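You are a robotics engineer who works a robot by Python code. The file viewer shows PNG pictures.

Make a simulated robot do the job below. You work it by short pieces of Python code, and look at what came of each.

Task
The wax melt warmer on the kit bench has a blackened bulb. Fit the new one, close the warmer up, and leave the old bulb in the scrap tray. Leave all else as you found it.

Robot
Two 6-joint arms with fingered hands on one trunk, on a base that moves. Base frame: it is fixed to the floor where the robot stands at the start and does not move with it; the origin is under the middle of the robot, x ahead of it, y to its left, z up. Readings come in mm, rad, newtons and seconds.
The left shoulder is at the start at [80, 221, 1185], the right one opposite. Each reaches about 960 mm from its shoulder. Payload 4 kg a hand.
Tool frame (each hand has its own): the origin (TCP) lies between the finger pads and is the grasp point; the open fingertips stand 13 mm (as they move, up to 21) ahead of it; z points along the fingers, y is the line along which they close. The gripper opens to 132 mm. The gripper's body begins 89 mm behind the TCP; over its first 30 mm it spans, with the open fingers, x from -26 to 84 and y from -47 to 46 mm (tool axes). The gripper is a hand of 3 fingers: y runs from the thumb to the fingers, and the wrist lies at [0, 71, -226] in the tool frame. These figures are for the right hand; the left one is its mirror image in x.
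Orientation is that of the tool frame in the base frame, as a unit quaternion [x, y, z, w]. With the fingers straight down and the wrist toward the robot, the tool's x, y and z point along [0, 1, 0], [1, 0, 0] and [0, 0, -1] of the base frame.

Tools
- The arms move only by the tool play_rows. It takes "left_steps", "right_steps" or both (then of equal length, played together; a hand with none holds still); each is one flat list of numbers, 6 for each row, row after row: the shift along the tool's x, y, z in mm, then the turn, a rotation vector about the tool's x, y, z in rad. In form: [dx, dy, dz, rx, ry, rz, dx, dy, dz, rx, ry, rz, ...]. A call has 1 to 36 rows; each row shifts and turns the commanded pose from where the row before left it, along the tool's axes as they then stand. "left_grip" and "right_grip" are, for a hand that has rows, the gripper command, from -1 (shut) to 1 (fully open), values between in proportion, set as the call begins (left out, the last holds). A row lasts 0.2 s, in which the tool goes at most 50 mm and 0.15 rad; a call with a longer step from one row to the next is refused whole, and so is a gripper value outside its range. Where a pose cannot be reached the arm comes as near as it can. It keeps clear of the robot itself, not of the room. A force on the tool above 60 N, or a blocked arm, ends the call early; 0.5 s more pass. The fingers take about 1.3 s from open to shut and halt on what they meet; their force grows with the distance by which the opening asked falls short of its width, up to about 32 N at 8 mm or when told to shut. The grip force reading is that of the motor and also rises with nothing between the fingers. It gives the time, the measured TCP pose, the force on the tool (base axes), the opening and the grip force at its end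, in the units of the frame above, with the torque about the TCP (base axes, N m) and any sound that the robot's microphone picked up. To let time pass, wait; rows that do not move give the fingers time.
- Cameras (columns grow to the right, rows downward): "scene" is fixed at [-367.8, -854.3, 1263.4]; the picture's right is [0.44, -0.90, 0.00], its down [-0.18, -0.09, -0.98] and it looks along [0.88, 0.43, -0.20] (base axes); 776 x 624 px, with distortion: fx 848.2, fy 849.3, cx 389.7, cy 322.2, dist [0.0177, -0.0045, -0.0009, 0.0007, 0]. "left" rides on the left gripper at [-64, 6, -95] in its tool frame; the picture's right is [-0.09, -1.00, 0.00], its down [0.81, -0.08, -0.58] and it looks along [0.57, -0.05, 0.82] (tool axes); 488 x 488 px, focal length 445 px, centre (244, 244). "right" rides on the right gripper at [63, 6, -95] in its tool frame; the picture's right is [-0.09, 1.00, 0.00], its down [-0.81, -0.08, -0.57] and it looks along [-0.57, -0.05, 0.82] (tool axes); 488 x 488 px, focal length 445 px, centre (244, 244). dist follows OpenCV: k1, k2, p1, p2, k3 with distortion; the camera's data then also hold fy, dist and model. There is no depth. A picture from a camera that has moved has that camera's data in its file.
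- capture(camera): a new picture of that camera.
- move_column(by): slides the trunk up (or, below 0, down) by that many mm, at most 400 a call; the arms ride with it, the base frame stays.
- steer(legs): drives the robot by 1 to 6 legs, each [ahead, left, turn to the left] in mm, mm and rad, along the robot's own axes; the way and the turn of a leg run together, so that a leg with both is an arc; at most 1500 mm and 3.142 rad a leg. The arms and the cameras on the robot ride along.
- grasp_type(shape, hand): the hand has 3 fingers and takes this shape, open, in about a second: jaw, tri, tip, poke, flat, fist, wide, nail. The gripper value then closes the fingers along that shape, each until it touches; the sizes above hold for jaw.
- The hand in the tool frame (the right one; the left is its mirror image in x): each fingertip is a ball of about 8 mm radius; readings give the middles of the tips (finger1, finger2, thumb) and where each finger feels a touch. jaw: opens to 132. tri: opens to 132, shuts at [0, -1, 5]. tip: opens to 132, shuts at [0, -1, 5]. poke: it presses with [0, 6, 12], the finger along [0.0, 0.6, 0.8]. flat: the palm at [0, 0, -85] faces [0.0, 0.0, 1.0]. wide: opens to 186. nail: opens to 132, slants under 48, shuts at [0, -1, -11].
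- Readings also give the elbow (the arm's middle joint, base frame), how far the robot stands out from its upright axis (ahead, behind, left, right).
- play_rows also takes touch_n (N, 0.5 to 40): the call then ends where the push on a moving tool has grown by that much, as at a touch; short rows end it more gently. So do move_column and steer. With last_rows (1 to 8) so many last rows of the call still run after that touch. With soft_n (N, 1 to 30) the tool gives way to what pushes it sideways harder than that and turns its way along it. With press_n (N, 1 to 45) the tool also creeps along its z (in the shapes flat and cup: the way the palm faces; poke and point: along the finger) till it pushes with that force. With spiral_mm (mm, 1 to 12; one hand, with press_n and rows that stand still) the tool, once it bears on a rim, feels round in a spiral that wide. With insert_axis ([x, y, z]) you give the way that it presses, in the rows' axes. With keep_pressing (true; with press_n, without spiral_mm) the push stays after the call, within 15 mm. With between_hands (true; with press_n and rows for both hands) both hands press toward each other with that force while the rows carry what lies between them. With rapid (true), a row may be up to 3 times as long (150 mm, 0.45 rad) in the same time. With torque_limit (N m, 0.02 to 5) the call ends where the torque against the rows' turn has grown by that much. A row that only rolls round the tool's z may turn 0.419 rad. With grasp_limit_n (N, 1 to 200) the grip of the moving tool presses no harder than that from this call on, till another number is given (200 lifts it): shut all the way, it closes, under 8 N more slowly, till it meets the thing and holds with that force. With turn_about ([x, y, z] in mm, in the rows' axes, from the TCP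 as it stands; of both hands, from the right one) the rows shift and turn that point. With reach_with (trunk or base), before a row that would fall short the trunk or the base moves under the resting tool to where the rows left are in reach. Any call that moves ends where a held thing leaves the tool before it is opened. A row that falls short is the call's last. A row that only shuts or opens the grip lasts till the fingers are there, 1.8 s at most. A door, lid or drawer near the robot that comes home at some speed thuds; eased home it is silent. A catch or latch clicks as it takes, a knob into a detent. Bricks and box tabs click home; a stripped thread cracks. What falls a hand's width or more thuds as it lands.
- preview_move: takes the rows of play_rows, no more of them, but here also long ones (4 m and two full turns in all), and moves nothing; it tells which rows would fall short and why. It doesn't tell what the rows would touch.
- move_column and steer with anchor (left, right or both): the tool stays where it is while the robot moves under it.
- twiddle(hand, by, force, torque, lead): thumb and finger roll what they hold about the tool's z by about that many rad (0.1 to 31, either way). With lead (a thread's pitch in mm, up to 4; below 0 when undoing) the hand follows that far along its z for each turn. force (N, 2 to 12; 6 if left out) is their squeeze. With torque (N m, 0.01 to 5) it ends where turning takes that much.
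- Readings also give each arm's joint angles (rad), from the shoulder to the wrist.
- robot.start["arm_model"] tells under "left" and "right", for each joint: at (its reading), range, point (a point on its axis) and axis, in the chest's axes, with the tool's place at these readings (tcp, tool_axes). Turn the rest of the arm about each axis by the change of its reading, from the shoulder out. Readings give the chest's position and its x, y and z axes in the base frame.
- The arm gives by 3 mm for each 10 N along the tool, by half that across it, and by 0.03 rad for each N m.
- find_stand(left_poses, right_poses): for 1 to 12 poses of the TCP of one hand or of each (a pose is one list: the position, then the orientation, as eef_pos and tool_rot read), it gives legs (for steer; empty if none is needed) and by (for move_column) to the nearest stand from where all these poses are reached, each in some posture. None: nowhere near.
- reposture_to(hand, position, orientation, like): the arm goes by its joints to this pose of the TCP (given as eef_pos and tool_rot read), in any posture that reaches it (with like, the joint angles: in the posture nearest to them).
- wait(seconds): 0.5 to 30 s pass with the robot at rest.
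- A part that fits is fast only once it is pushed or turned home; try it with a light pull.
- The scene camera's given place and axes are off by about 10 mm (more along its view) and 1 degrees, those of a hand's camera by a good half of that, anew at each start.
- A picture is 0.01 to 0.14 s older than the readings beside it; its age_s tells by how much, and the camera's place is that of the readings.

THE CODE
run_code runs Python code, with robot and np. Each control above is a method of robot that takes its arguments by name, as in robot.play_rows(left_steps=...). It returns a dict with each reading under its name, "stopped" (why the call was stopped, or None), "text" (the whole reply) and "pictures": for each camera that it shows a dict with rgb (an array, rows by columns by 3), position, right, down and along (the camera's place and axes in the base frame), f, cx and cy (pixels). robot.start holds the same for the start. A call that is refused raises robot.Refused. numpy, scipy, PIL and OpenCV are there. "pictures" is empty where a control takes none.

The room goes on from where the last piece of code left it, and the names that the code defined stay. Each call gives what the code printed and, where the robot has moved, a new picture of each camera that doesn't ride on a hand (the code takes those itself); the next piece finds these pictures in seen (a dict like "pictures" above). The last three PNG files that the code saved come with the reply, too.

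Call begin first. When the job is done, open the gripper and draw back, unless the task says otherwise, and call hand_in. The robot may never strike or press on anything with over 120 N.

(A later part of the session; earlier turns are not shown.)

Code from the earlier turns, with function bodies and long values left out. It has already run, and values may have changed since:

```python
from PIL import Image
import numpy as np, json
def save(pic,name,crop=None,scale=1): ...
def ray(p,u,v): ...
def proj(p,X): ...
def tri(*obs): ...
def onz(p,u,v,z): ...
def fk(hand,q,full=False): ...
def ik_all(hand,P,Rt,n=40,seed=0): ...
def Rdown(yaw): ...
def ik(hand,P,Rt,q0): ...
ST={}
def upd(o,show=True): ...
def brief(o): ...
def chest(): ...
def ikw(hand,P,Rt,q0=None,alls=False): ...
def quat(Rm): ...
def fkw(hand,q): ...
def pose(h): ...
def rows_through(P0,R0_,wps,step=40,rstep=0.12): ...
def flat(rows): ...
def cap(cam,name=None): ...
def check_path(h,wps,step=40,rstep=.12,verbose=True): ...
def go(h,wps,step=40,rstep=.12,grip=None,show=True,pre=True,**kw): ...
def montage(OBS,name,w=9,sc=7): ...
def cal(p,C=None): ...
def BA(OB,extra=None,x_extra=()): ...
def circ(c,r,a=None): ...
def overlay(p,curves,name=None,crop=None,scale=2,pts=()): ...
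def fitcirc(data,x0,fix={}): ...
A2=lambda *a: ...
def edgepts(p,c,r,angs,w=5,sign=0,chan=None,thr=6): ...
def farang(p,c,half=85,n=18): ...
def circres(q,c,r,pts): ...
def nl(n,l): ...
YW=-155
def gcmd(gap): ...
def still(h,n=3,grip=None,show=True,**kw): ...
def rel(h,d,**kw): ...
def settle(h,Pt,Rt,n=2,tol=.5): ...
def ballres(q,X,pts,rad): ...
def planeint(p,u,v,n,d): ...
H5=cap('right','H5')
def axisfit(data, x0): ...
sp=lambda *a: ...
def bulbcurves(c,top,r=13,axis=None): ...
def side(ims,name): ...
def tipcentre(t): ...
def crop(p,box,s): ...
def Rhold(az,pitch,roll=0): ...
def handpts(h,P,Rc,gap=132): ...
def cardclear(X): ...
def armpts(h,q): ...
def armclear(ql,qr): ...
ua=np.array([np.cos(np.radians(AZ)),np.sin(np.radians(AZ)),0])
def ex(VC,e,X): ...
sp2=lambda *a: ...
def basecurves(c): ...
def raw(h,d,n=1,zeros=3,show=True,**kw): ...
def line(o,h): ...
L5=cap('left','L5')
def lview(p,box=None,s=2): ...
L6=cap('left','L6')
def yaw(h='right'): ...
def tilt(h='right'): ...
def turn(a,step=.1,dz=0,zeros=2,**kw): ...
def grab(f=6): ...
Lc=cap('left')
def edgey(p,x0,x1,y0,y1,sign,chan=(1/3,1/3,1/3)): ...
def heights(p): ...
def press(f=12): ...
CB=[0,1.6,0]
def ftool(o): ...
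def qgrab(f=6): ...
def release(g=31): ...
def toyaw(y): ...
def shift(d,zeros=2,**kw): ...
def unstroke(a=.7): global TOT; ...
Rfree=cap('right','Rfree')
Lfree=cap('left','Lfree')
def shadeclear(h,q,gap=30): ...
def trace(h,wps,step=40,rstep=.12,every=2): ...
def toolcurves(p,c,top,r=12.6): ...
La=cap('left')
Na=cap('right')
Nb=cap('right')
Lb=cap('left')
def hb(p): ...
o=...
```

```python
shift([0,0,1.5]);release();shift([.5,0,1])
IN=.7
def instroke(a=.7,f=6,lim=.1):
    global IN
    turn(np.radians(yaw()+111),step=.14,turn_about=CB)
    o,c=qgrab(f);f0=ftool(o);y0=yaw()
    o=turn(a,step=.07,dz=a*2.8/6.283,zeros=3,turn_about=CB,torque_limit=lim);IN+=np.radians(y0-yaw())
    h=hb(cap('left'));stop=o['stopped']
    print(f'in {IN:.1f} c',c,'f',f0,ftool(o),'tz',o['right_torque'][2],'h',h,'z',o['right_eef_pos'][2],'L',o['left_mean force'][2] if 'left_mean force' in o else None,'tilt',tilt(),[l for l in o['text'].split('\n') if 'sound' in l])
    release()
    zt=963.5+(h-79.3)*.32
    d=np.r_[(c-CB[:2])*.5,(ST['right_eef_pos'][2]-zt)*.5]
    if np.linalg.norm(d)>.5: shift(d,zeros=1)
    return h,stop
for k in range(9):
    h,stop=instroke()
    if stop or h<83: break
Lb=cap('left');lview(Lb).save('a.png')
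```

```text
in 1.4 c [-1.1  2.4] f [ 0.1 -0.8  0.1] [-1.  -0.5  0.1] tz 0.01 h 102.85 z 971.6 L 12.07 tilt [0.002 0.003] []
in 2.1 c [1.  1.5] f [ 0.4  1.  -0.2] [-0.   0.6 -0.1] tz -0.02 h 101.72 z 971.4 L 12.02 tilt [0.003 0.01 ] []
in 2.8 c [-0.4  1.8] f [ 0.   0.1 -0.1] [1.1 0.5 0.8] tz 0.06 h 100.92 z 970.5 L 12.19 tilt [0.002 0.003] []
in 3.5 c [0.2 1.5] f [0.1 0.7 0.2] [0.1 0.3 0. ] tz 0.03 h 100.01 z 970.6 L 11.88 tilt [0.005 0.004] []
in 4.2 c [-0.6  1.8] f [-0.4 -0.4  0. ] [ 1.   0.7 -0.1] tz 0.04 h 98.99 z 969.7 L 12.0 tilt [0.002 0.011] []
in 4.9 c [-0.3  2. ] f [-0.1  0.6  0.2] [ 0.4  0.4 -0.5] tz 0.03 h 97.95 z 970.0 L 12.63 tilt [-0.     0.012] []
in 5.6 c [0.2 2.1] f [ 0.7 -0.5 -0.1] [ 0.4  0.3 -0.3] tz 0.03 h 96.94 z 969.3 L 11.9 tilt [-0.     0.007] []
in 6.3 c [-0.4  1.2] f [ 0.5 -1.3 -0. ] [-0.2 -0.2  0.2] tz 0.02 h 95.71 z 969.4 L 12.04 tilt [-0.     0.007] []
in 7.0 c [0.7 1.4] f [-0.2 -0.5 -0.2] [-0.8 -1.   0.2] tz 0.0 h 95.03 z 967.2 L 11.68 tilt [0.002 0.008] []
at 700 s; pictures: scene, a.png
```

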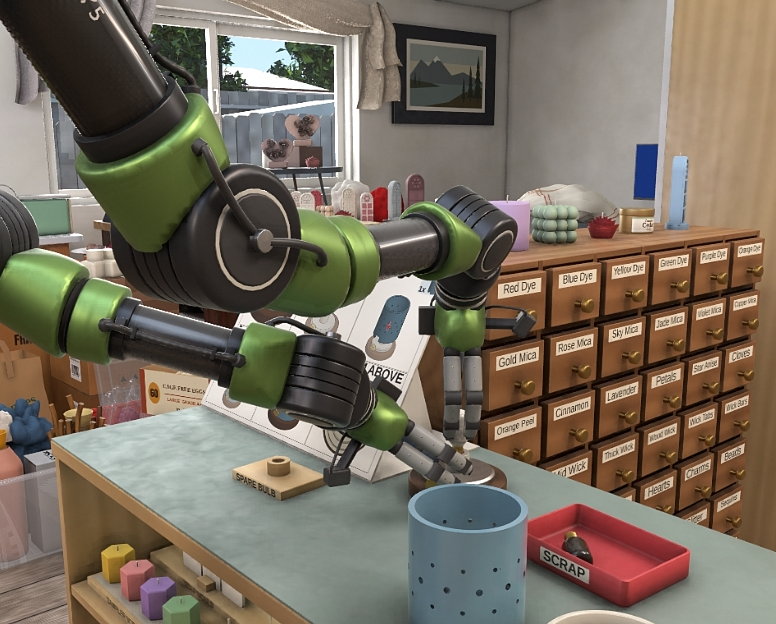

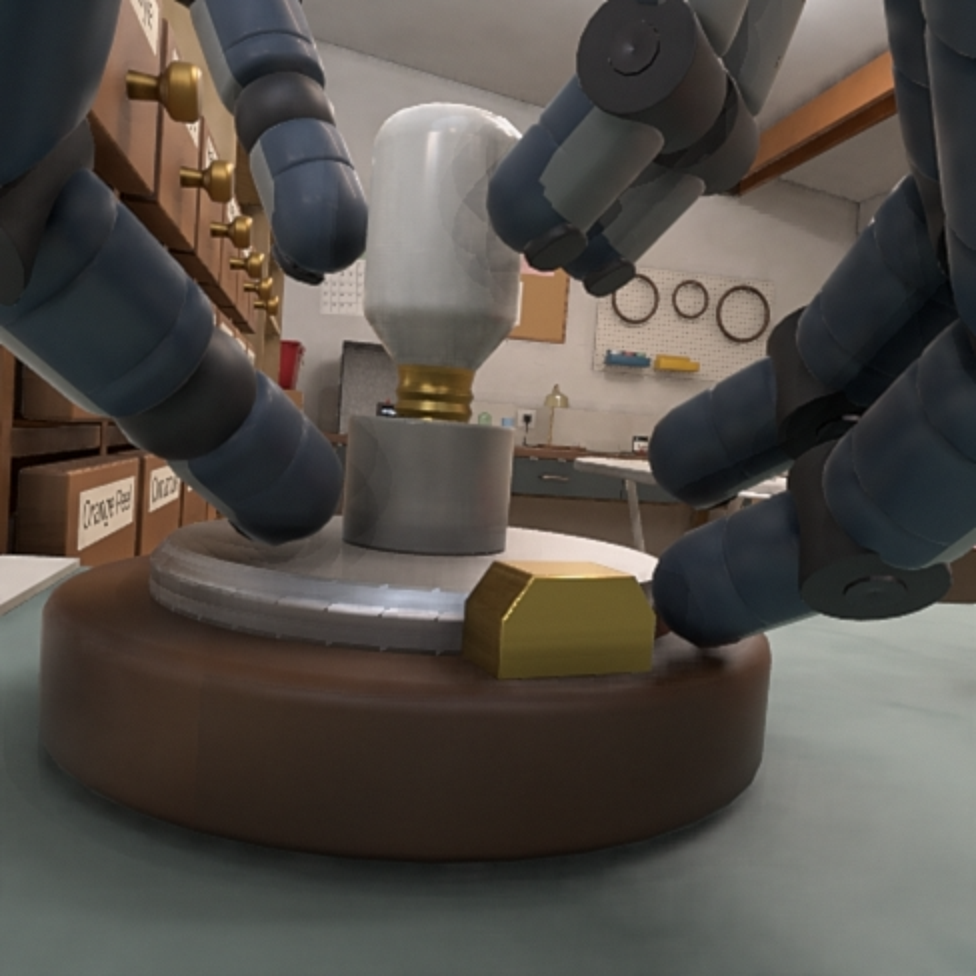

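```python
for k in range(14):
    h,stop=instroke()
    if stop or h<81.6: break
Lb=cap('left');lview(Lb).save('a.png')
```

```text
in 7.7 c [0.3 1.3] f [0.3 0.2 0.1] [ 0.2 -0.7 -0.1] tz 0.01 h 93.83 z 969.3 L 11.47 tilt [0.004 0.002] []
in 8.4 c [-0.7  1.5] f [-0.3 -0.6  0.1] [ 1.6  0.7 -0.6] tz 0.02 h 92.85 z 967.6 L 12.18 tilt [0.001 0.006] []
in 9.1 c [0.  1.9] f [0.  0.4 0. ] [ 1.5 -0.7  0.2] tz 0.01 h 91.8 z 967.7 L 11.7 tilt [-0.     0.012] []
in 9.8 c [-0.1  1.6] f [-0.1 -0.4 -0.1] [ 1.2  0.5 -0.1] tz 0.04 h 90.85 z 966.5 L 11.69 tilt [0.003 0.005] []
in 10.5 c [0.3 2.5] f [0.7 0.5 0. ] [ 1.3 -0.7  0.2] tz 0.04 h 89.93 z 967.1 L 12.28 tilt [-0.001  0.01 ] []
in 11.2 c [1.2 2.2] f [-0.3 -1.3 -0.3] [-1.7 -2.  -0.1] tz 0.02 h 88.84 z 966.0 L 11.42 tilt [0.006 0.015] []
in 11.9 c [-0.2  1.2] f [-0.1  0.7 -0.2] [ 1.7  0.5 -1.1] tz 0.0 h 87.77 z 968.4 L 11.6 tilt [0.001 0.009] []
in 12.6 c [1.1 1.6] f [ 0.1  0.6 -0.1] [-1.  -0.4 -0.9] tz -0.01 h 86.55 z 966.0 L 11.97 tilt [0.003 0.005] []
in 13.3 c [-0.8  1.4] f [0.3 0.2 0. ] [ 1.3 -0.5 -0.3] tz 0.04 h 85.73 z 964.4 L 12.07 tilt [0.002 0.003] []
in 14.0 c [0.1 2.4] f [-0.4  0.2 -0.2] [-0.7 -1.1  0. ] tz 0.0 h 84.76 z 965.4 L 11.56 tilt [0.002 0.011] []
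in 14.7 c [0.3 1.8] f [ 1.8 -0.9  0.2] [ 0.9 -1.4 -0.3] tz 0.02 h 84.03 z 964.6 L 11.79 tilt [0.001 0.009] []
in 15.3 c [0.2 1.5] f [-0.4 -1.2  0.1] [ 0.9 -1.3 -0.1] tz 0.02 h 82.71 z 964.7 L 12.21 tilt [0.002 0.011] []
in 16.0 c [0.9 1.7] f [ 0.3  0.4 -0.5] [ 1.  -0.7 -0.2] tz -0.03 h 81.85 z 965.0 L 11.8 tilt [0.004 0.007] []
in 16.7 c [1.8 1.5] f [-0.   0.1  0.4] [-2.7 -0.2 -0.1] tz 0.04 h 80.7 z 963.9 L 11.36 tilt [0.002 0.011] []
at 824 s; pictures: scene, a.png
```

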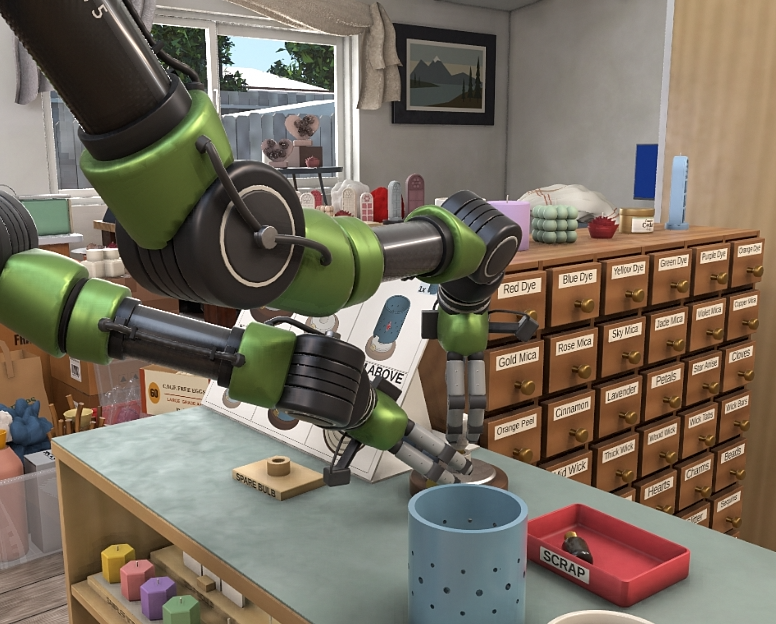

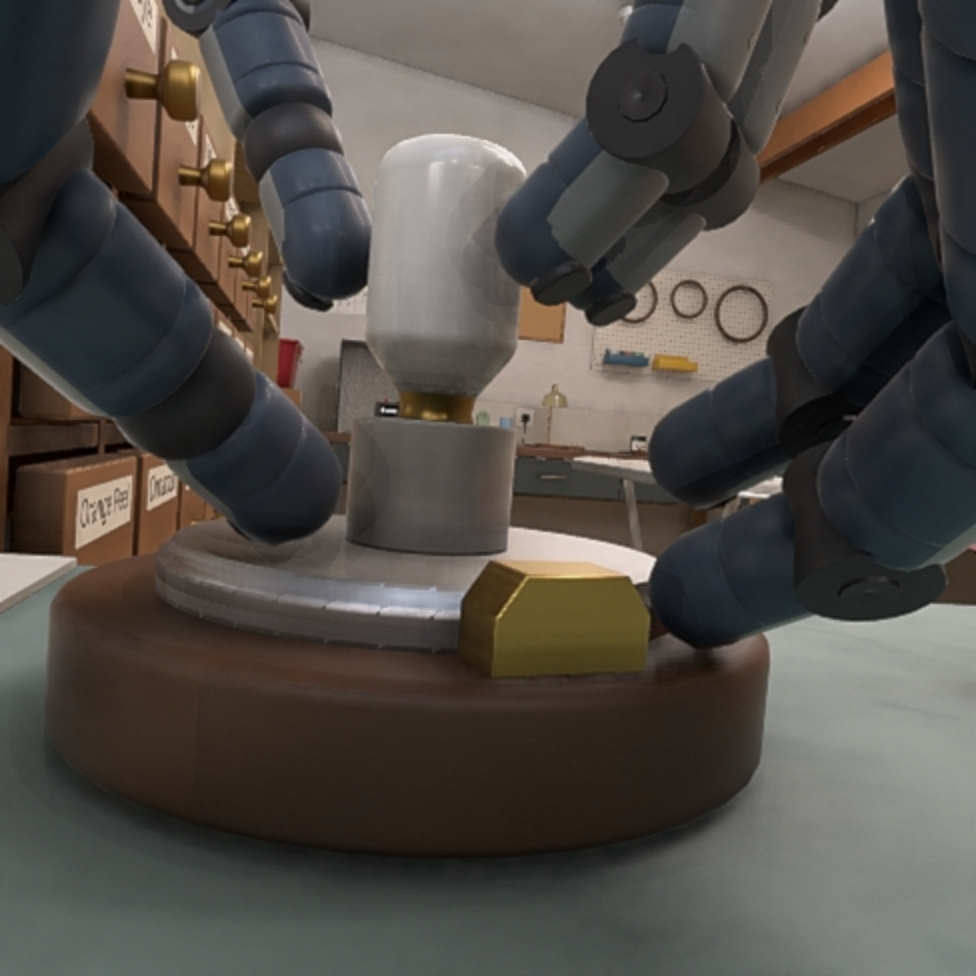

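```python
def tz_mean(n=4):
    v=[]
    for i in range(n): v.append(still('right',1,show=False)['right_torque'][2])
    return float(np.mean(v))
def fine(lim=.11,f=8,da=.07,nmax=10):
    global IN
    turn(np.radians(yaw()+111),step=.14,turn_about=CB)
    o,c=qgrab(f);o=still('right',4,show=False);print('c',c,ftool(o),'tz0',round(tz_mean(),3))
    for i in range(nmax):
        o=turn(da,step=.035,zeros=2,turn_about=CB);IN+=da;t=tz_mean(3)
        print(f' in {IN:.2f} tz {t:.3f}',ftool(ST),hb(cap('left')),round(yaw(),1),[l for l in o['text'].split('\n') if 'sound' in l])
        if t>lim: return True
    release();d=np.r_[(c-CB[:2])*.5,0]
    if np.linalg.norm(d)>.4: shift(d,zeros=1)
    return False
for k in range(3):
    if fine(): print('snug');break
```

```text
c [0.3 1.4] [ 0. -1. -0.] tz0 -0.018
 in 16.81 tz 0.027 [ 0.5 -0.   0.3] 80.71 -115.2 []
 in 16.88 tz 0.007 [ 0.6  0.3 -0.4] 80.67 -119.2 []
 in 16.95 tz 0.020 [ 0.8  0.  -0.1] 80.48 -123.5 []
 in 17.02 tz -0.003 [ 2.1 -1.3 -0.2] 80.59 -127.3 []
 in 17.09 tz 0.017 [-1.3 -0.7 -0.1] 80.36 -131.2 []
 in 17.16 tz 0.007 [ 1.4 -1.7 -0.9] 80.22 -135.3 []
 in 17.23 tz 0.017 [ 2.6 -1.4  0.4] 80.25 -139.4 []
 in 17.30 tz 0.027 [ 1.6 -1.  -0.3] 80.1 -143.2 []
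 in 17.37 tz 0.020 [ 1.   0.1 -0.4] 79.89 -147.4 []
 in 17.44 tz 0.017 [ 1.1  0.1 -0.2] 79.83 -151.5 []
c [-0.1  1. ] [-1.8 -0.8 -0.2] tz0 0.01
 in 17.51 tz 0.027 [-2.6 -0.6 -0.7] 79.82 -115.0 []
 in 17.58 tz 0.033 [-0.   0.7 -1.3] 79.76 -119.0 []
 in 17.65 tz 0.010 [ 0.3  0.4 -1.5] 79.61 -122.9 []
 in 17.72 tz 0.017 [ 0.4  1.2 -1.8] 79.53 -126.8 []
 in 17.79 tz 0.033 [ 1.2  0.9 -1.2] 79.21 -131.0 []
 in 17.86 tz 0.003 [ 0.7  0.3 -1.1] 79.27 -135.0 []
 in 17.93 tz 0.033 [-2.2 -0.6 -1.2] 79.13 -138.9 []
 in 18.00 tz 0.047 [-2.4 -0.7  0.2] 79.02 -143.2 []
 in 18.07 tz 0.013 [-3.7 -0.3 -0. ] 79.06 -147.1 []
 in 18.14 tz 0.020 [-3.1 -0.2  0.2] 78.74 -151.1 []
c [-0.3  1.8] [ 0.6 -2.4 -0.2] tz0 -0.005
 in 18.21 tz 0.023 [ 1.3 -2.8  0.3] 78.62 -115.0 []
 in 18.28 tz 0.000 [ 2.3 -2.4 -0. ] 78.48 -119.2 []
 in 18.35 tz 0.037 [ 1.3 -2.2  0.1] 78.38 -123.0 []
 in 18.42 tz -0.003 [ 2.2 -1.4 -0. ] 78.41 -127.1 []
 in 18.49 tz 0.040 [ 1.8 -2.1 -0.3] 78.29 -131.1 []
 in 18.56 tz 0.023 [-0.2 -2.7 -0.2] 78.23 -135.0 []
 in 18.63 tz 0.017 [ 2.2 -1.3  0. ] 77.98 -139.0 []
 in 18.70 tz 0.037 [ 1.6 -1.  -0. ] 77.95 -143.1 []
 in 18.77 tz -0.003 [-0.6 -1.   0.6] 77.71 -147.1 []
 in 18.84 tz 0.017 [ 1.4 -0.4  0.2] 77.67 -151.3 []
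at 914 s; pictures: scene
```

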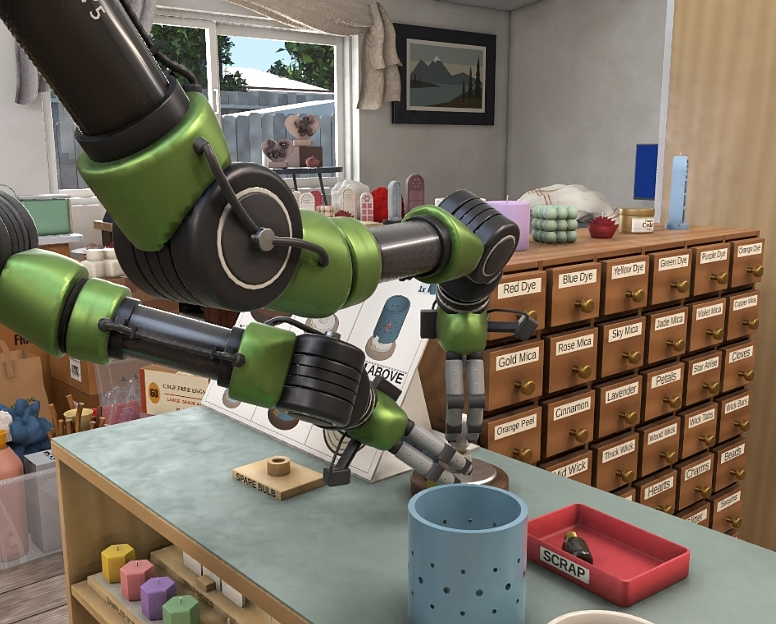

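```python
shift([0,-1,0])
for k in range(2):
    if fine(): print('snug');break
Lb=cap('left');side([lview(Lb,(150,50,300,290),4),lview(L6,(150,50,300,290),4)],'a.png')
```

```text
c [-0.3  2.2] [-0.2  0.6 -0.2] tz0 -0.007
 in 18.91 tz 0.040 [ 1.5 -0.6 -0.2] 77.49 -115.0 []
 in 18.98 tz 0.040 [ 2.3 -1.1  0.2] 77.38 -119.0 []
 in 19.05 tz 0.040 [ 0.7 -0.2 -0.1] 77.34 -122.8 []
 in 19.12 tz 0.077 [ 0.9  0.6 -0.1] 77.33 -127.1 []
 in 19.19 tz 0.060 [ 1.5  0.8 -0.2] 77.08 -130.9 []
 in 19.26 tz 0.087 [1.3 0.8 0.1] 77.21 -134.9 []
 in 19.33 tz 0.117 [ 1.2 -0.3  0.3] 77.15 -138.9 []
snug
at 938 s; pictures: scene, a.png
```

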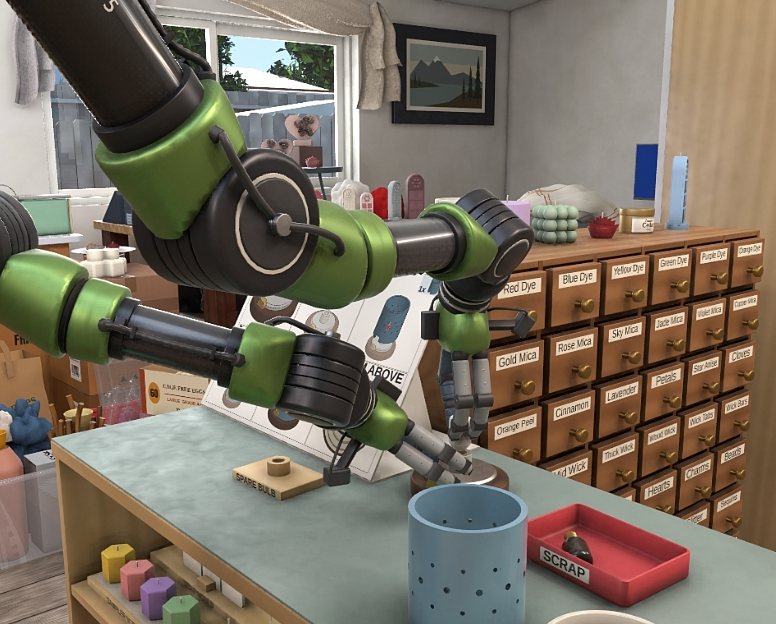

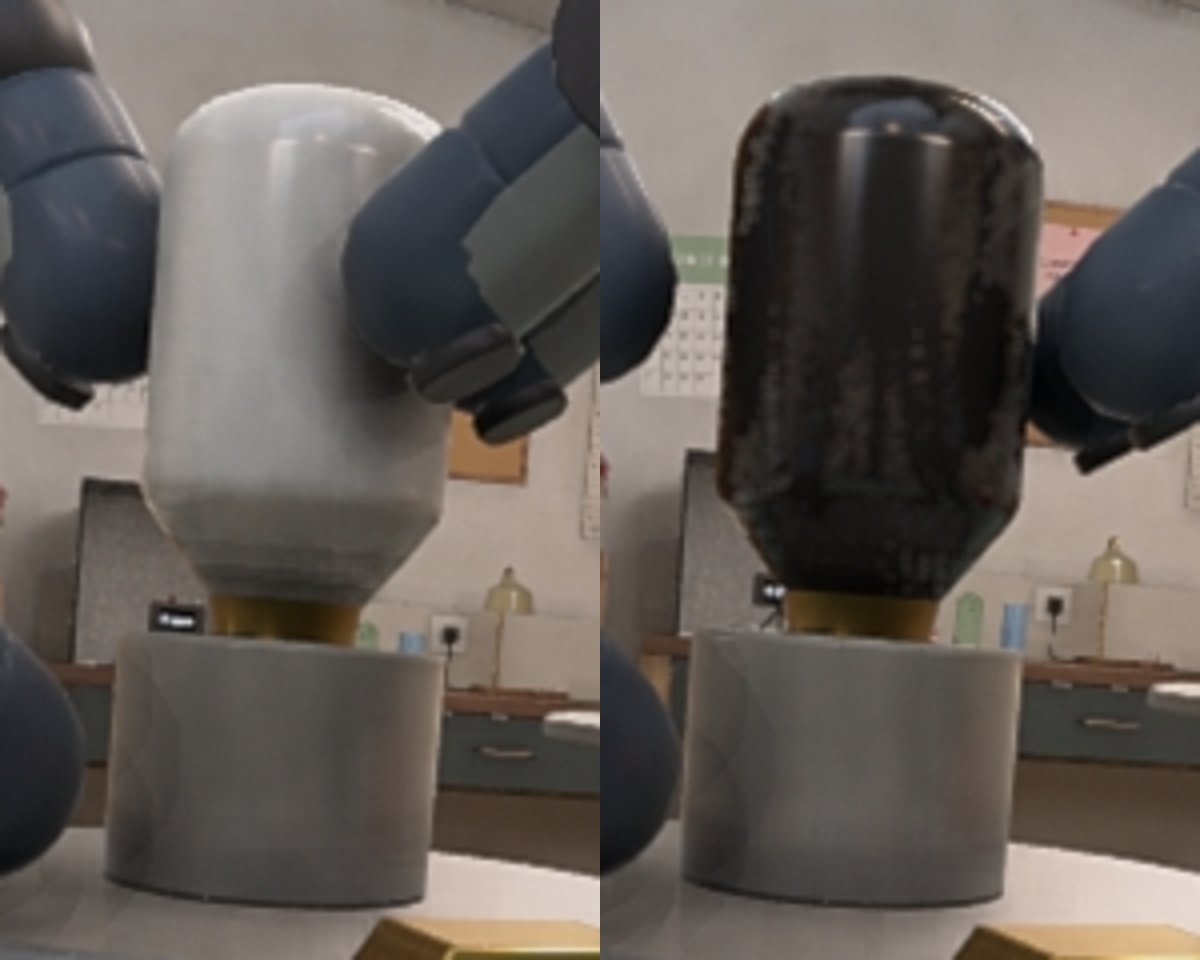

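```python
for i in range(4):
    o=turn(.04,step=.02,zeros=2,turn_about=CB);IN+=.04;t=tz_mean(6)
    print(f' in {IN:.2f} tz {t:.3f}',ftool(ST),hb(cap('left')),round(yaw(),1),[l for l in o['text'].split('\n') if 'sound' in l])
    if t>.145: break
release();print(hb(cap('left')))
o,c=qgrab(6);print(c,ftool(o))
for i in range(3):
    o=shift([0,0,-1.2],zeros=3);print('pull',ftool(o),hb(cap('left')))
    if ftool(o)[2]>2: break
release(46);Lb=cap('left');print(hb(Lb));lview(Lb).save('a.png')
```

```text
in 19.37 tz 0.117 [ 1.4  0.2 -0.1] 77.1 -141.3 []
 in 19.41 tz 0.110 [ 2.3 -2.   0. ] 77.11 -143.5 []
 in 19.45 tz 0.115 [ 1.8 -0.7  0.1] 76.86 -146.0 []
 in 19.49 tz 0.113 [2.6 0.  0.6] 76.69 -148.2 []
76.69
[0.9 2.4] [ 0.3  0.2 -0.1]
pull [0.7 0.1 0.4] 76.78
pull [1.4 0.1 2.3] 76.79
76.87
at 959 s; pictures: scene, a.png
```

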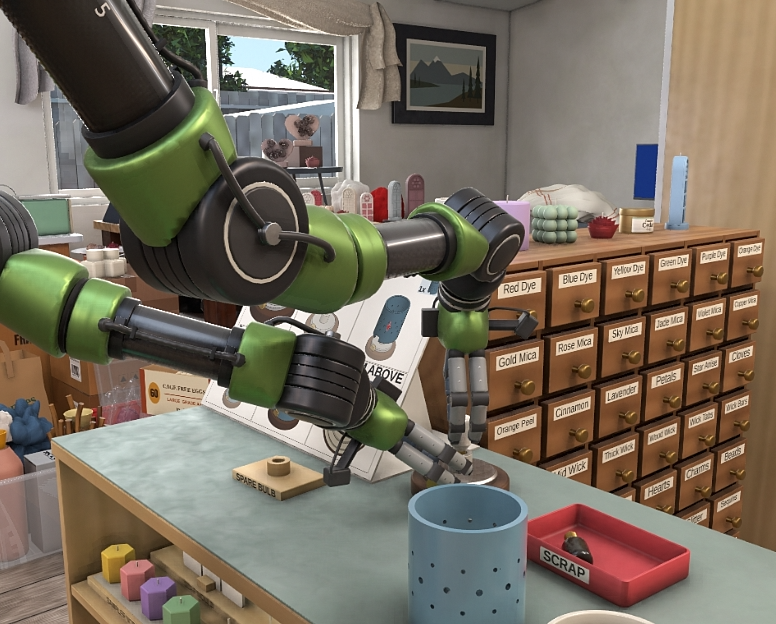

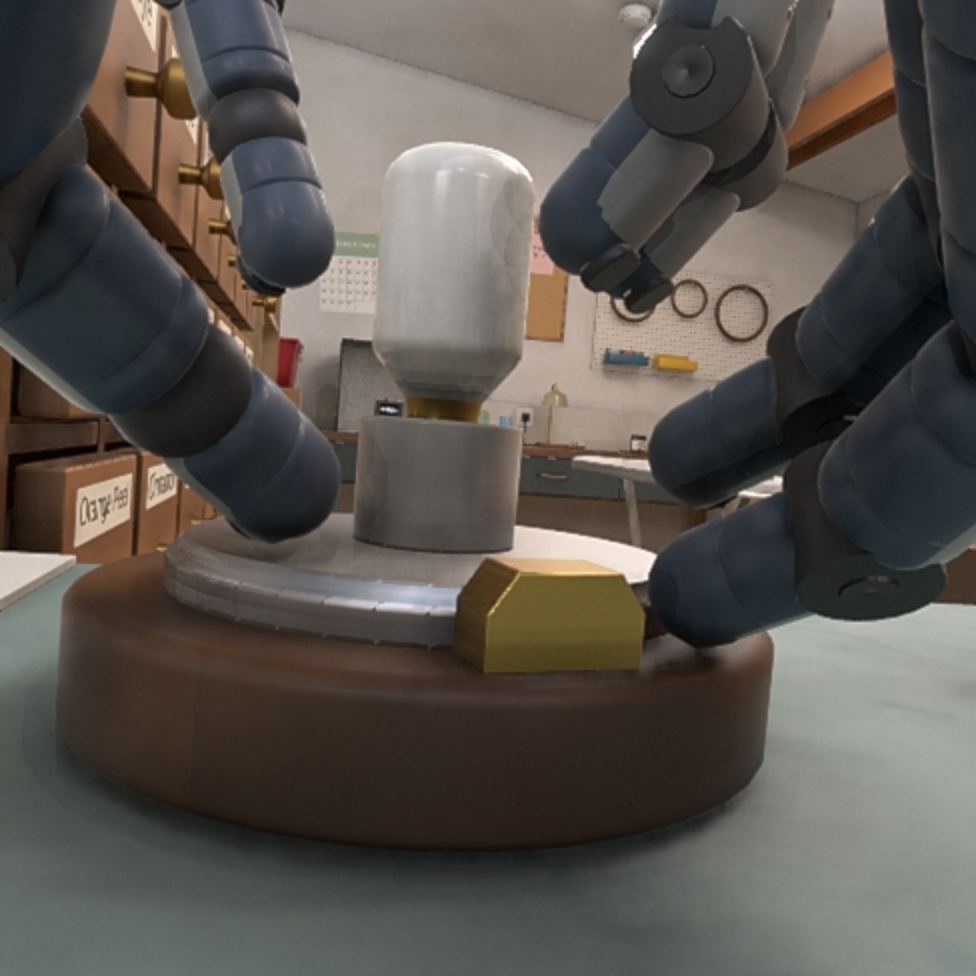

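```python
o=press(17)
release(31);shift([.5,.5,2])
turn(np.radians(yaw()+122),step=.14,turn_about=CB)
o,c=qgrab(11);o=still('right',6,show=False);print(c,ftool(o),o['right_finger_force'],round(tz_mean(),3))
La=cap('left');y0=yaw()
o=turn(.3,step=.02,zeros=0,turn_about=CB,torque_limit=.15);print(o['stopped'],o['right_torque'],round(y0-yaw(),1))
print([round(still('right',1,show=False)['right_torque'][2],2) for i in range(4)],[l for l in o['text'].split('\n') if 'sound' in l])
Lb=cap('left');print(hb(La),hb(Lb))
side([lview(La,(10,50,400,440),1.9),lview(Lb,(10,50,400,440),1.9)],'a.png')
```

```text
left [472.5, -513.1, 922.4] F [-2.51, 1.18, 16.35] T [-0.04, -0.02, 0.03] gap 44.2 gf 0.1 touch [[-16.0, 30.3, 13.3], None, [-5.4, -33.6, 13.7]] []
None
left [472.5, -513.0, 922.4] F [-2.74, 1.3, 17.4] T [-0.09, 0.02, 0.04] gap 44.2 gf 0.0 touch [[-16.1, 30.0, 14.2], None, [-4.6, -33.7, 13.9]] []
[0.3 1.7] [ 0.  -0.6  0.1] 11.4 0.0
None [0.0, 0.02, 0.12] 16.7
[0.13, 0.12, 0.11, 0.11] []
76.81 76.6
at 977 s; pictures: scene, a.png
```

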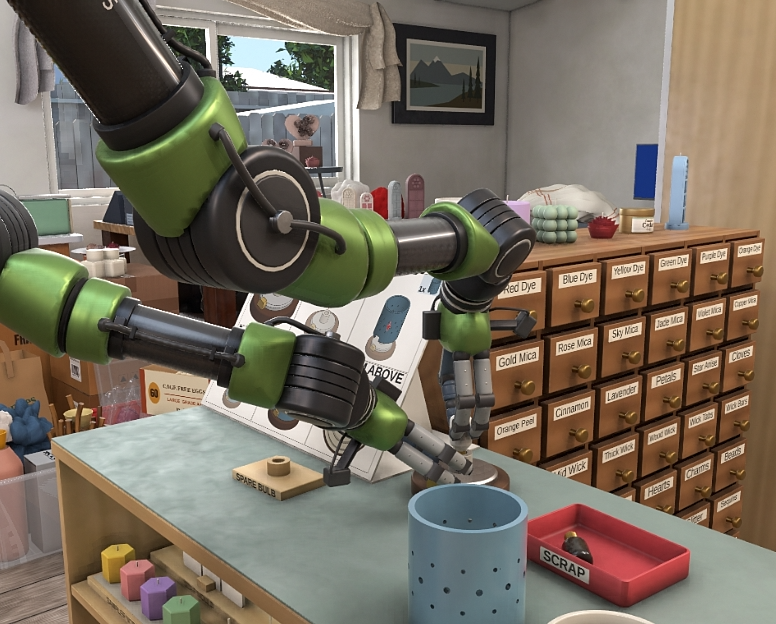

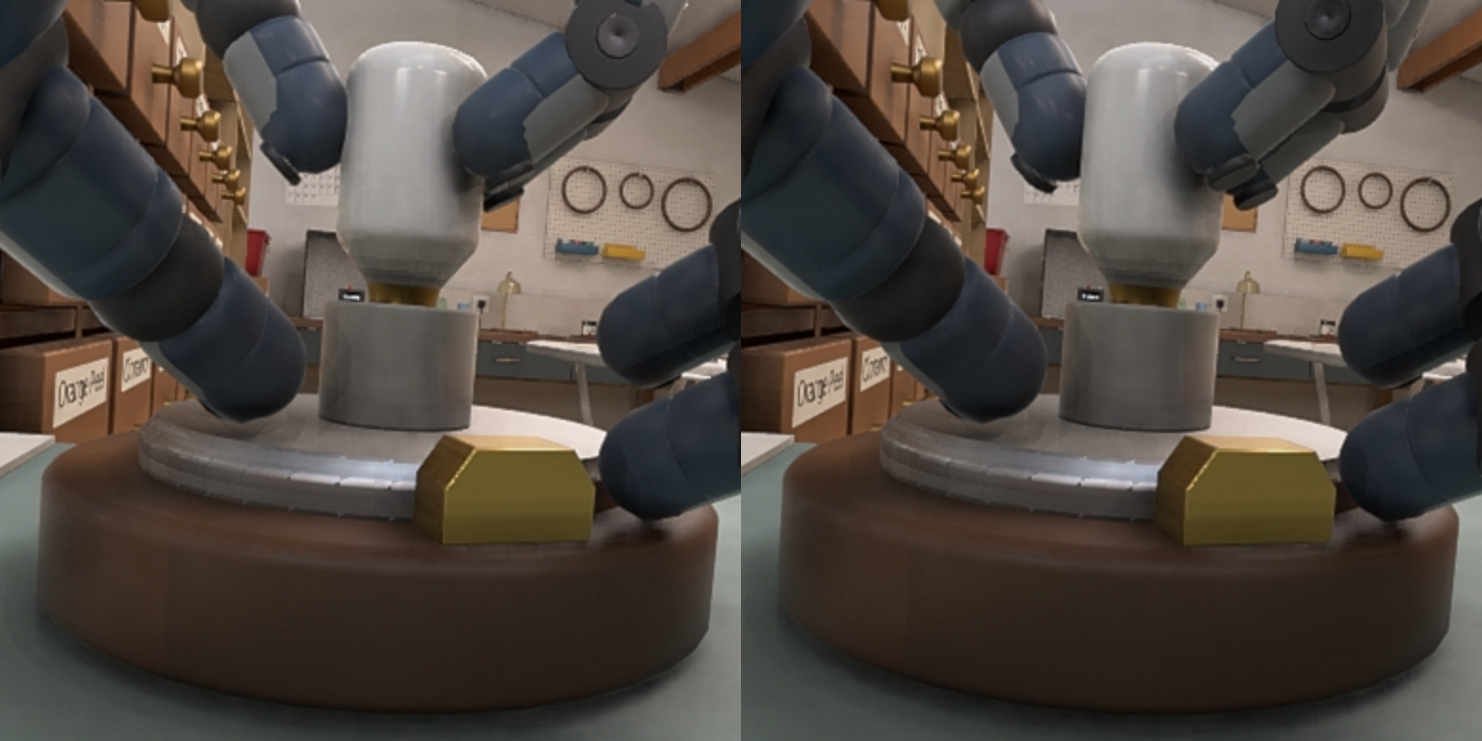

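```python
def prof(p,x0,x1): return np.rot90(p['rgb'],2).astype(float).mean(2)[:,x0:x1].mean(1)
def sube(p,x0,x1,y0,y1,sign):
    v=prof(p,x0,x1);d=sign*np.diff(v)[y0:y1];i=np.argmax(d);lo,hi=max(0,i-2),min(len(d),i+3);w=np.maximum(d[lo:hi],0)
    return y0+1+(w*np.arange(lo,hi)).sum()/w.sum()
def depth(p):
    top=sube(p,219,235,62,80,1);sb=sube(p,205,228,270,282,1);return round(sb-top,2)
print(depth(La),depth(Lb),ftool(ST))
release(34)
ps=[]
for i in range(4): still('right',1,show=False);ps.append(cap('left'))
print([depth(p) for p in ps],[hb(p) for p in ps])
side([lview(La,(190,185,255,215),10),lview(Lb,(190,185,255,215),10)],'a.png')
```

```text
205.12 204.84 [-0.4 -0.3 -0.1]
[np.float64(204.88), np.float64(204.97), np.float64(204.69), np.float64(205.04)] [76.61, 76.58, 76.52, 76.68]
at 981 s; pictures: scene, a.png
```

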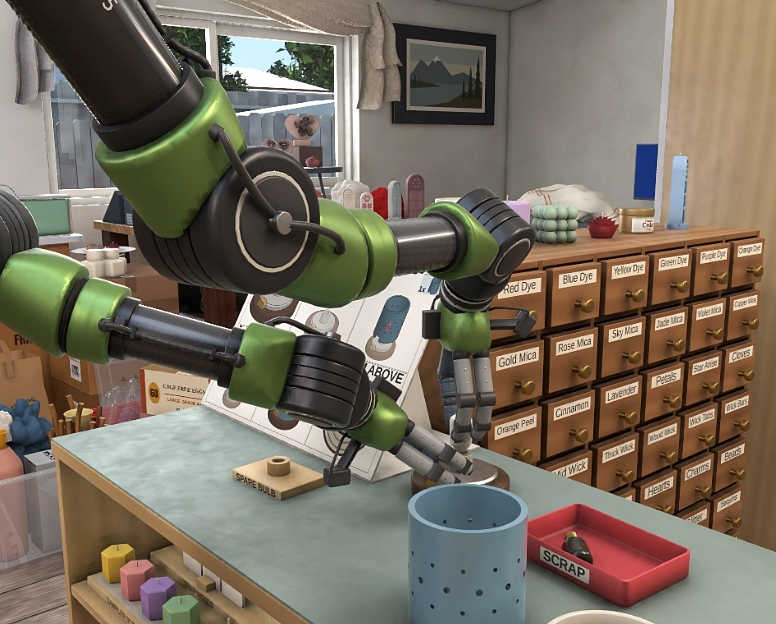

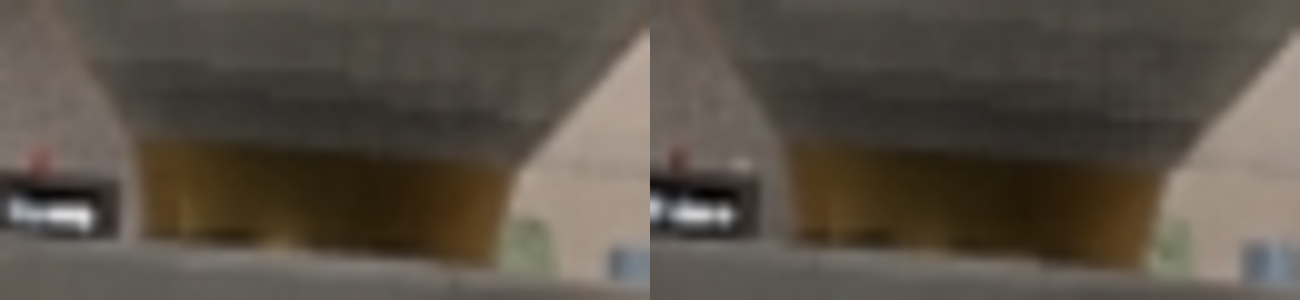

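```python
print({k:v for k,v in ST.items() if not any(k==h+'_'+e for h in('left','right') for e in('eef_pos','tool_rot','ft_force','torque','finger_gap','finger_force','shape','fingertips','joint angles','elbow'))})
o,c=qgrab(7);print(c,ftool(o))
for i in range(4):
    o=shift([0,0,-1.2],zeros=3);print('pull',ftool(o),hb(cap('left')))
    if ftool(o)[2]>3.5: break
release(50);print(hb(cap('left')))
```

```text
{'stopped': None, 'clock': 980.9, 'trunk travel left (down, up)': [-786.0, 54.0], 'robot x, y, heading': [-92.4, -204.7, -0.384], 'stands out': [754.0, 290.0, 321.0, 303.0], 'chest position': [-93.4, -205.3, 1533.1], 'chest axes': [[0.9253, -0.3794, -0.0009], [0.3794, 0.9253, 0.0002], [0.0008, -0.0006, 1.0]], 'arm_model': {'left': {'at': [0.0, 0.6449, 0.0, 0.97913, 0.0, -1.8202, 0.0], 'range': [[-1.8675, 1.8675], [-1.15192, 2.16421], [0.0, 0.0], [0.03491, 2.56563], [-2.86234, 2.86234], [-2.00713, 2.00713], [-3.00197, 3.00197]], 'point': [[75.9, 221.3, 103.9], [76.2, 221.2, 0.3], [144.1, 221.2, -89.4], [332.8, 221.1, -275.7], [444.2, 221.1, -307.4], [676.4, 221.1, -294.3], [663.0, 221.1, -363.0]], 'axis': [[-0.0032, 0.0003, 1.0], [0.0, -1.0, 0.0003], [0.0, 0.0, 0.0], [0.0, -1.0, 0.0003], [-0.9984, 0.0, -0.0565], [0.0, -1.0, 0.0003], [0.1916, 0.0003, 0.9815]], 'slides': [False, False, False, False, False, False, False], 'tcp': [723.8, 221.1, -525.9], 'tool_axes': [[0.0, 1.0, -0.0003], [0.875, 0.0001, 0.4841], [0.4841, -0.0003, -0.875]]}, 'right': {'at': [0.24033, 1.616, 0.0, 2.16159, 0.15795, 1.82143, -0.14643], 'range': [[-1.8675, 1.8675], [-1.15192, 2.16421], [0.0, 0.0], [0.03491, 2.56563], [-2.86234, 2.86234], [-2.00713, 2.00713], [-3.00197, 3.00197]], 'point': [[75.9, -220.4, 104.1], [76.2, -220.4, 0.5], [185.3, -247.2, 5.9], [438.2, -309.2, 56.5], [404.4, -300.9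, 167.0], [269.6, -268.0, 353.6], [224.9, -268.0, 299.7]], 'axis': [[0.0032, -0.0003, -1.0], [-0.2381, -0.9712, -0.0004], [0.0, 0.0, 0.0], [-0.2381, -0.9712, -0.0004], [-0.5795, 0.1417, 0.8026], [-0.1125, -0.9893, 0.0934], [-0.6383, -0.0001, -0.7698]], 'slides': [False, False, False, False, False, False, False], 'tcp': [200.2, -268.1, 127.6], 'tool_axes': [[0.0001, 1.0, -0.0003], [1.0, -0.0001, 0.0058], [0.0058, -0.0003, -1.0]]}}, "right joints allow a turn about the tool's z of": [0.524, -0.873], "left joints allow a turn about the tool's z of": [1.745, -3.84], 'stopped in row 15 (right hand)': "the force on the tool changed by as much as was asked; the commanded pose now lies on the row's line, as far along as the tool got", 'left_mean force': [-1.63, 1.12, 16.5], 'right_mean force': [-0.09, -0.01, -0.43], 'stopped in row 13 (right hand)': "the force on the tool changed by as much as was asked; the commanded pose now lies on the row's line, as far along as the tool got", 'right_touch': [[9.0, 11.2, 4.5], [-6.4, 12.6, 5.9], [-0.3, -11.0, 4.2]], 'fingers rolled': -3.002, 'strokes': 6, 'left_touch': [[-16.0, 30.6, 14.5], None, [-4.7, -33.7, 14.1]], 'stopped in row 15 (left hand)': "the force on the tool changed by as much as was asked; the commanded pose now lies on the row's line, as far along as the tool got", 'left_still pressing with': 17, 'stopped in row 22 (right hand)': "the force on the tool changed by as much as was asked; the commanded pose now lies on the row's line, as far along as the tool got", 'stopped in row 14 (left hand)': "the force on the tool changed by as much as was asked; the commanded pose now lies on the row's line, as far along as the tool got", 'stopped in row 12 (right hand)': "the force on the tool changed by as much as was asked; the commanded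 pose now lies on the row's line, as far along as the tool got"}
[0.7 2.2] [-0.8 -0.7  0. ]
pull [-1.  -1.9  0.3] 76.8
pull [-0.9 -1.4  2.2] 76.57
pull [-1.2 -0.8  4.3] 76.77
76.73
at 989 s; pictures: scene
```

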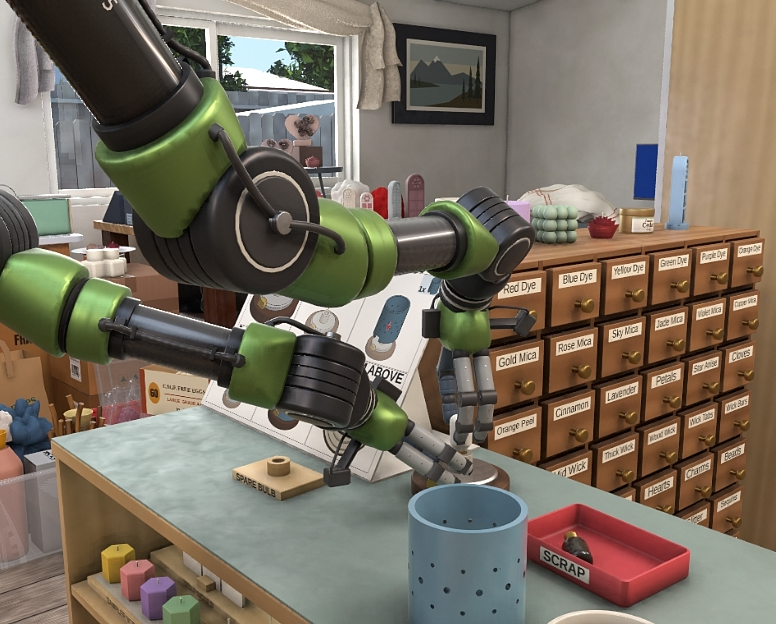

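```python
def capgeom(p):
    g=np.rot90(p['rgb'],2).astype(float);lin=(g/255)**2.2
    y=((g[...,0]+g[...,1])/2-g[...,2])/(g.sum(2)/3+15)
    xs=np.nonzero(y[203:207,180:260].mean(0)>.4)[0]+180;xc=int(round((xs.min()+xs.max())/2))
    ch=(g[...,0]-g[...,2])[:,xc-10:xc+11].mean(1)
    lo=ch[190:195].mean();hi=ch[203:207].mean();seg=np.clip((ch[195:204]-lo)/(hi-lo),0,1.0)
    top=204-seg.sum()
    gr=g.mean(2)[:,xc-10:xc+11].mean(1);d=np.diff(gr)[205:216];i=np.argmax(d);w=np.maximum(d[max(0,i-2):i+3],0);st=206+(w*np.arange(max(0,i-2),max(0,i-2)+len(w))).sum()/w.sum()
    sb=sube(p,xc-14,xc+6,270,282,1)
    return dict(xc=xc,top=round(top,2),st=round(st,2),sb=round(sb,2),brass=round(st-top,2),sock=round(sb-st,2))
for n,p in dict(L5=L5,L6=L6,Lc=Lc).items(): print('old',n,capgeom(p))
for p in ps: print('new',capgeom(p))
Ln=cap('left')
def zoomcap(p):
    d=capgeom(p);im=Image.fromarray(p['rgb']).rotate(180).transform((720,600),Image.EXTENT,(d['xc']-30,d['st']-35,d['xc']+30,d['st']+15),Image.BICUBIC)
    return im.point(lambda v:min(255,int(v*1.8)))
side([zoomcap(L6),zoomcap(Ln)],'a.png')
```

```text
old L5 {'xc': 218, 'top': np.float64(199.85), 'st': np.float64(210.11), 'sb': np.float64(277.85), 'brass': np.float64(10.26), 'sock': np.float64(67.74)}
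old L6 {'xc': 215, 'top': np.float64(199.31), 'st': np.float64(209.39), 'sb': np.float64(277.23), 'brass': np.float64(10.08), 'sock': np.float64(67.84)}
old Lc {'xc': 216, 'top': np.float64(199.35), 'st': np.float64(209.61), 'sb': np.float64(277.32), 'brass': np.float64(10.26), 'sock': np.float64(67.71)}
new {'xc': 222, 'top': np.float64(201.15), 'st': np.float64(210.41), 'sb': np.float64(277.25), 'brass': np.float64(9.26), 'sock': np.float64(66.84)}
new {'xc': 221, 'top': np.float64(201.05), 'st': np.float64(210.34), 'sb': np.float64(277.14), 'brass': np.float64(9.29), 'sock': np.float64(66.8)}
new {'xc': 222, 'top': np.float64(201.47), 'st': np.float64(210.78), 'sb': np.float64(277.46), 'brass': np.float64(9.31), 'sock': np.float64(66.69)}
new {'xc': 222, 'top': np.float64(200.81), 'st': np.float64(210.14), 'sb': np.float64(276.89), 'brass': np.float64(9.32), 'sock': np.float64(66.76)}
at 989 s; pictures: a.png
```

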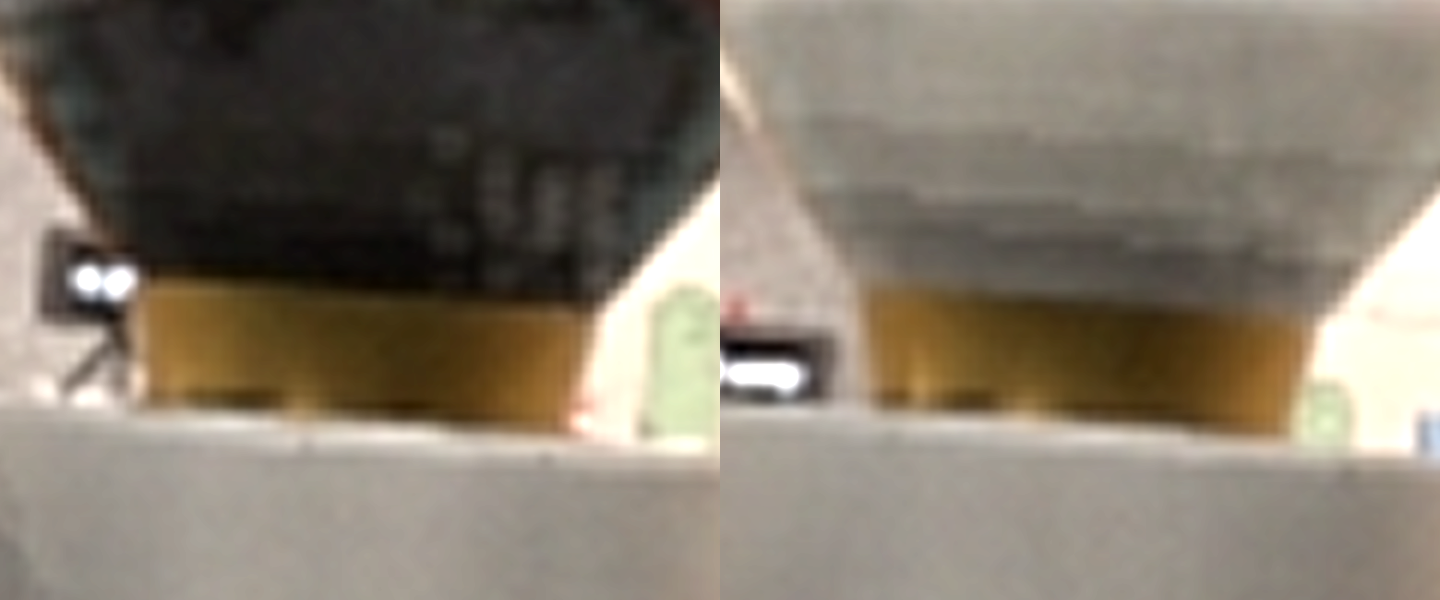

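```python
o=upd(robot.play_rows(right_steps=[0,0,-6,0,0,0]*9+[0]*6),False)
Lhold2=pose('left')
o=raw('left',[0,0,14],n=10,show=False);line(o,'left')
Rh2=pose('left')[1]
Pobs=Lhold2[0]+ua*62+[0,0,22]
go('left',[(Lhold2[0]+ua*30+[0,0,18],Rh2),(Pobs,Rh2)],step=8,show=False)
go('right',([505,-521,1015],Rdown(YW)),step=10,rstep=.1,show=False)
o=upd(robot.grasp_type(shape='jaw',hand='right'),False)
go('right',([505,-521,1012],Rdown(YW)),step=10,show=True)
K1=cap('right','K1');LK=cap('left','LK');SK=cap('scene','SK')
side([crop(K1,(0,0,488,488),1.5),crop(H5,(0,0,488,488),1.5)],'a.png');lview(LK).save('b.png')
```

```text
left [471.2, -511.1, 930.0] F [0.09, -0.38, 0.29] T [0.0, -0.01, 0.01] gap 43.6 gf 0.0 touch None []
t=1000.3 stopped=None
 left: p=[423.4, -473.1, 944.3] F=[0.4, -0.1, -0.3] T=[0.01, 0.01, 0.03] gap=43.6 gf=0.0
 right: p=[504.1, -520.8, 1012.2] F=[-0.7, -0.6, -0.4] T=[0.0, 0.0, -0.02] gap=132.0 gf=0.2
 right joints allow a turn about the tool's z of: [0.175, -1.571]
at 1000 s; pictures: scene, a.png, b.png
```

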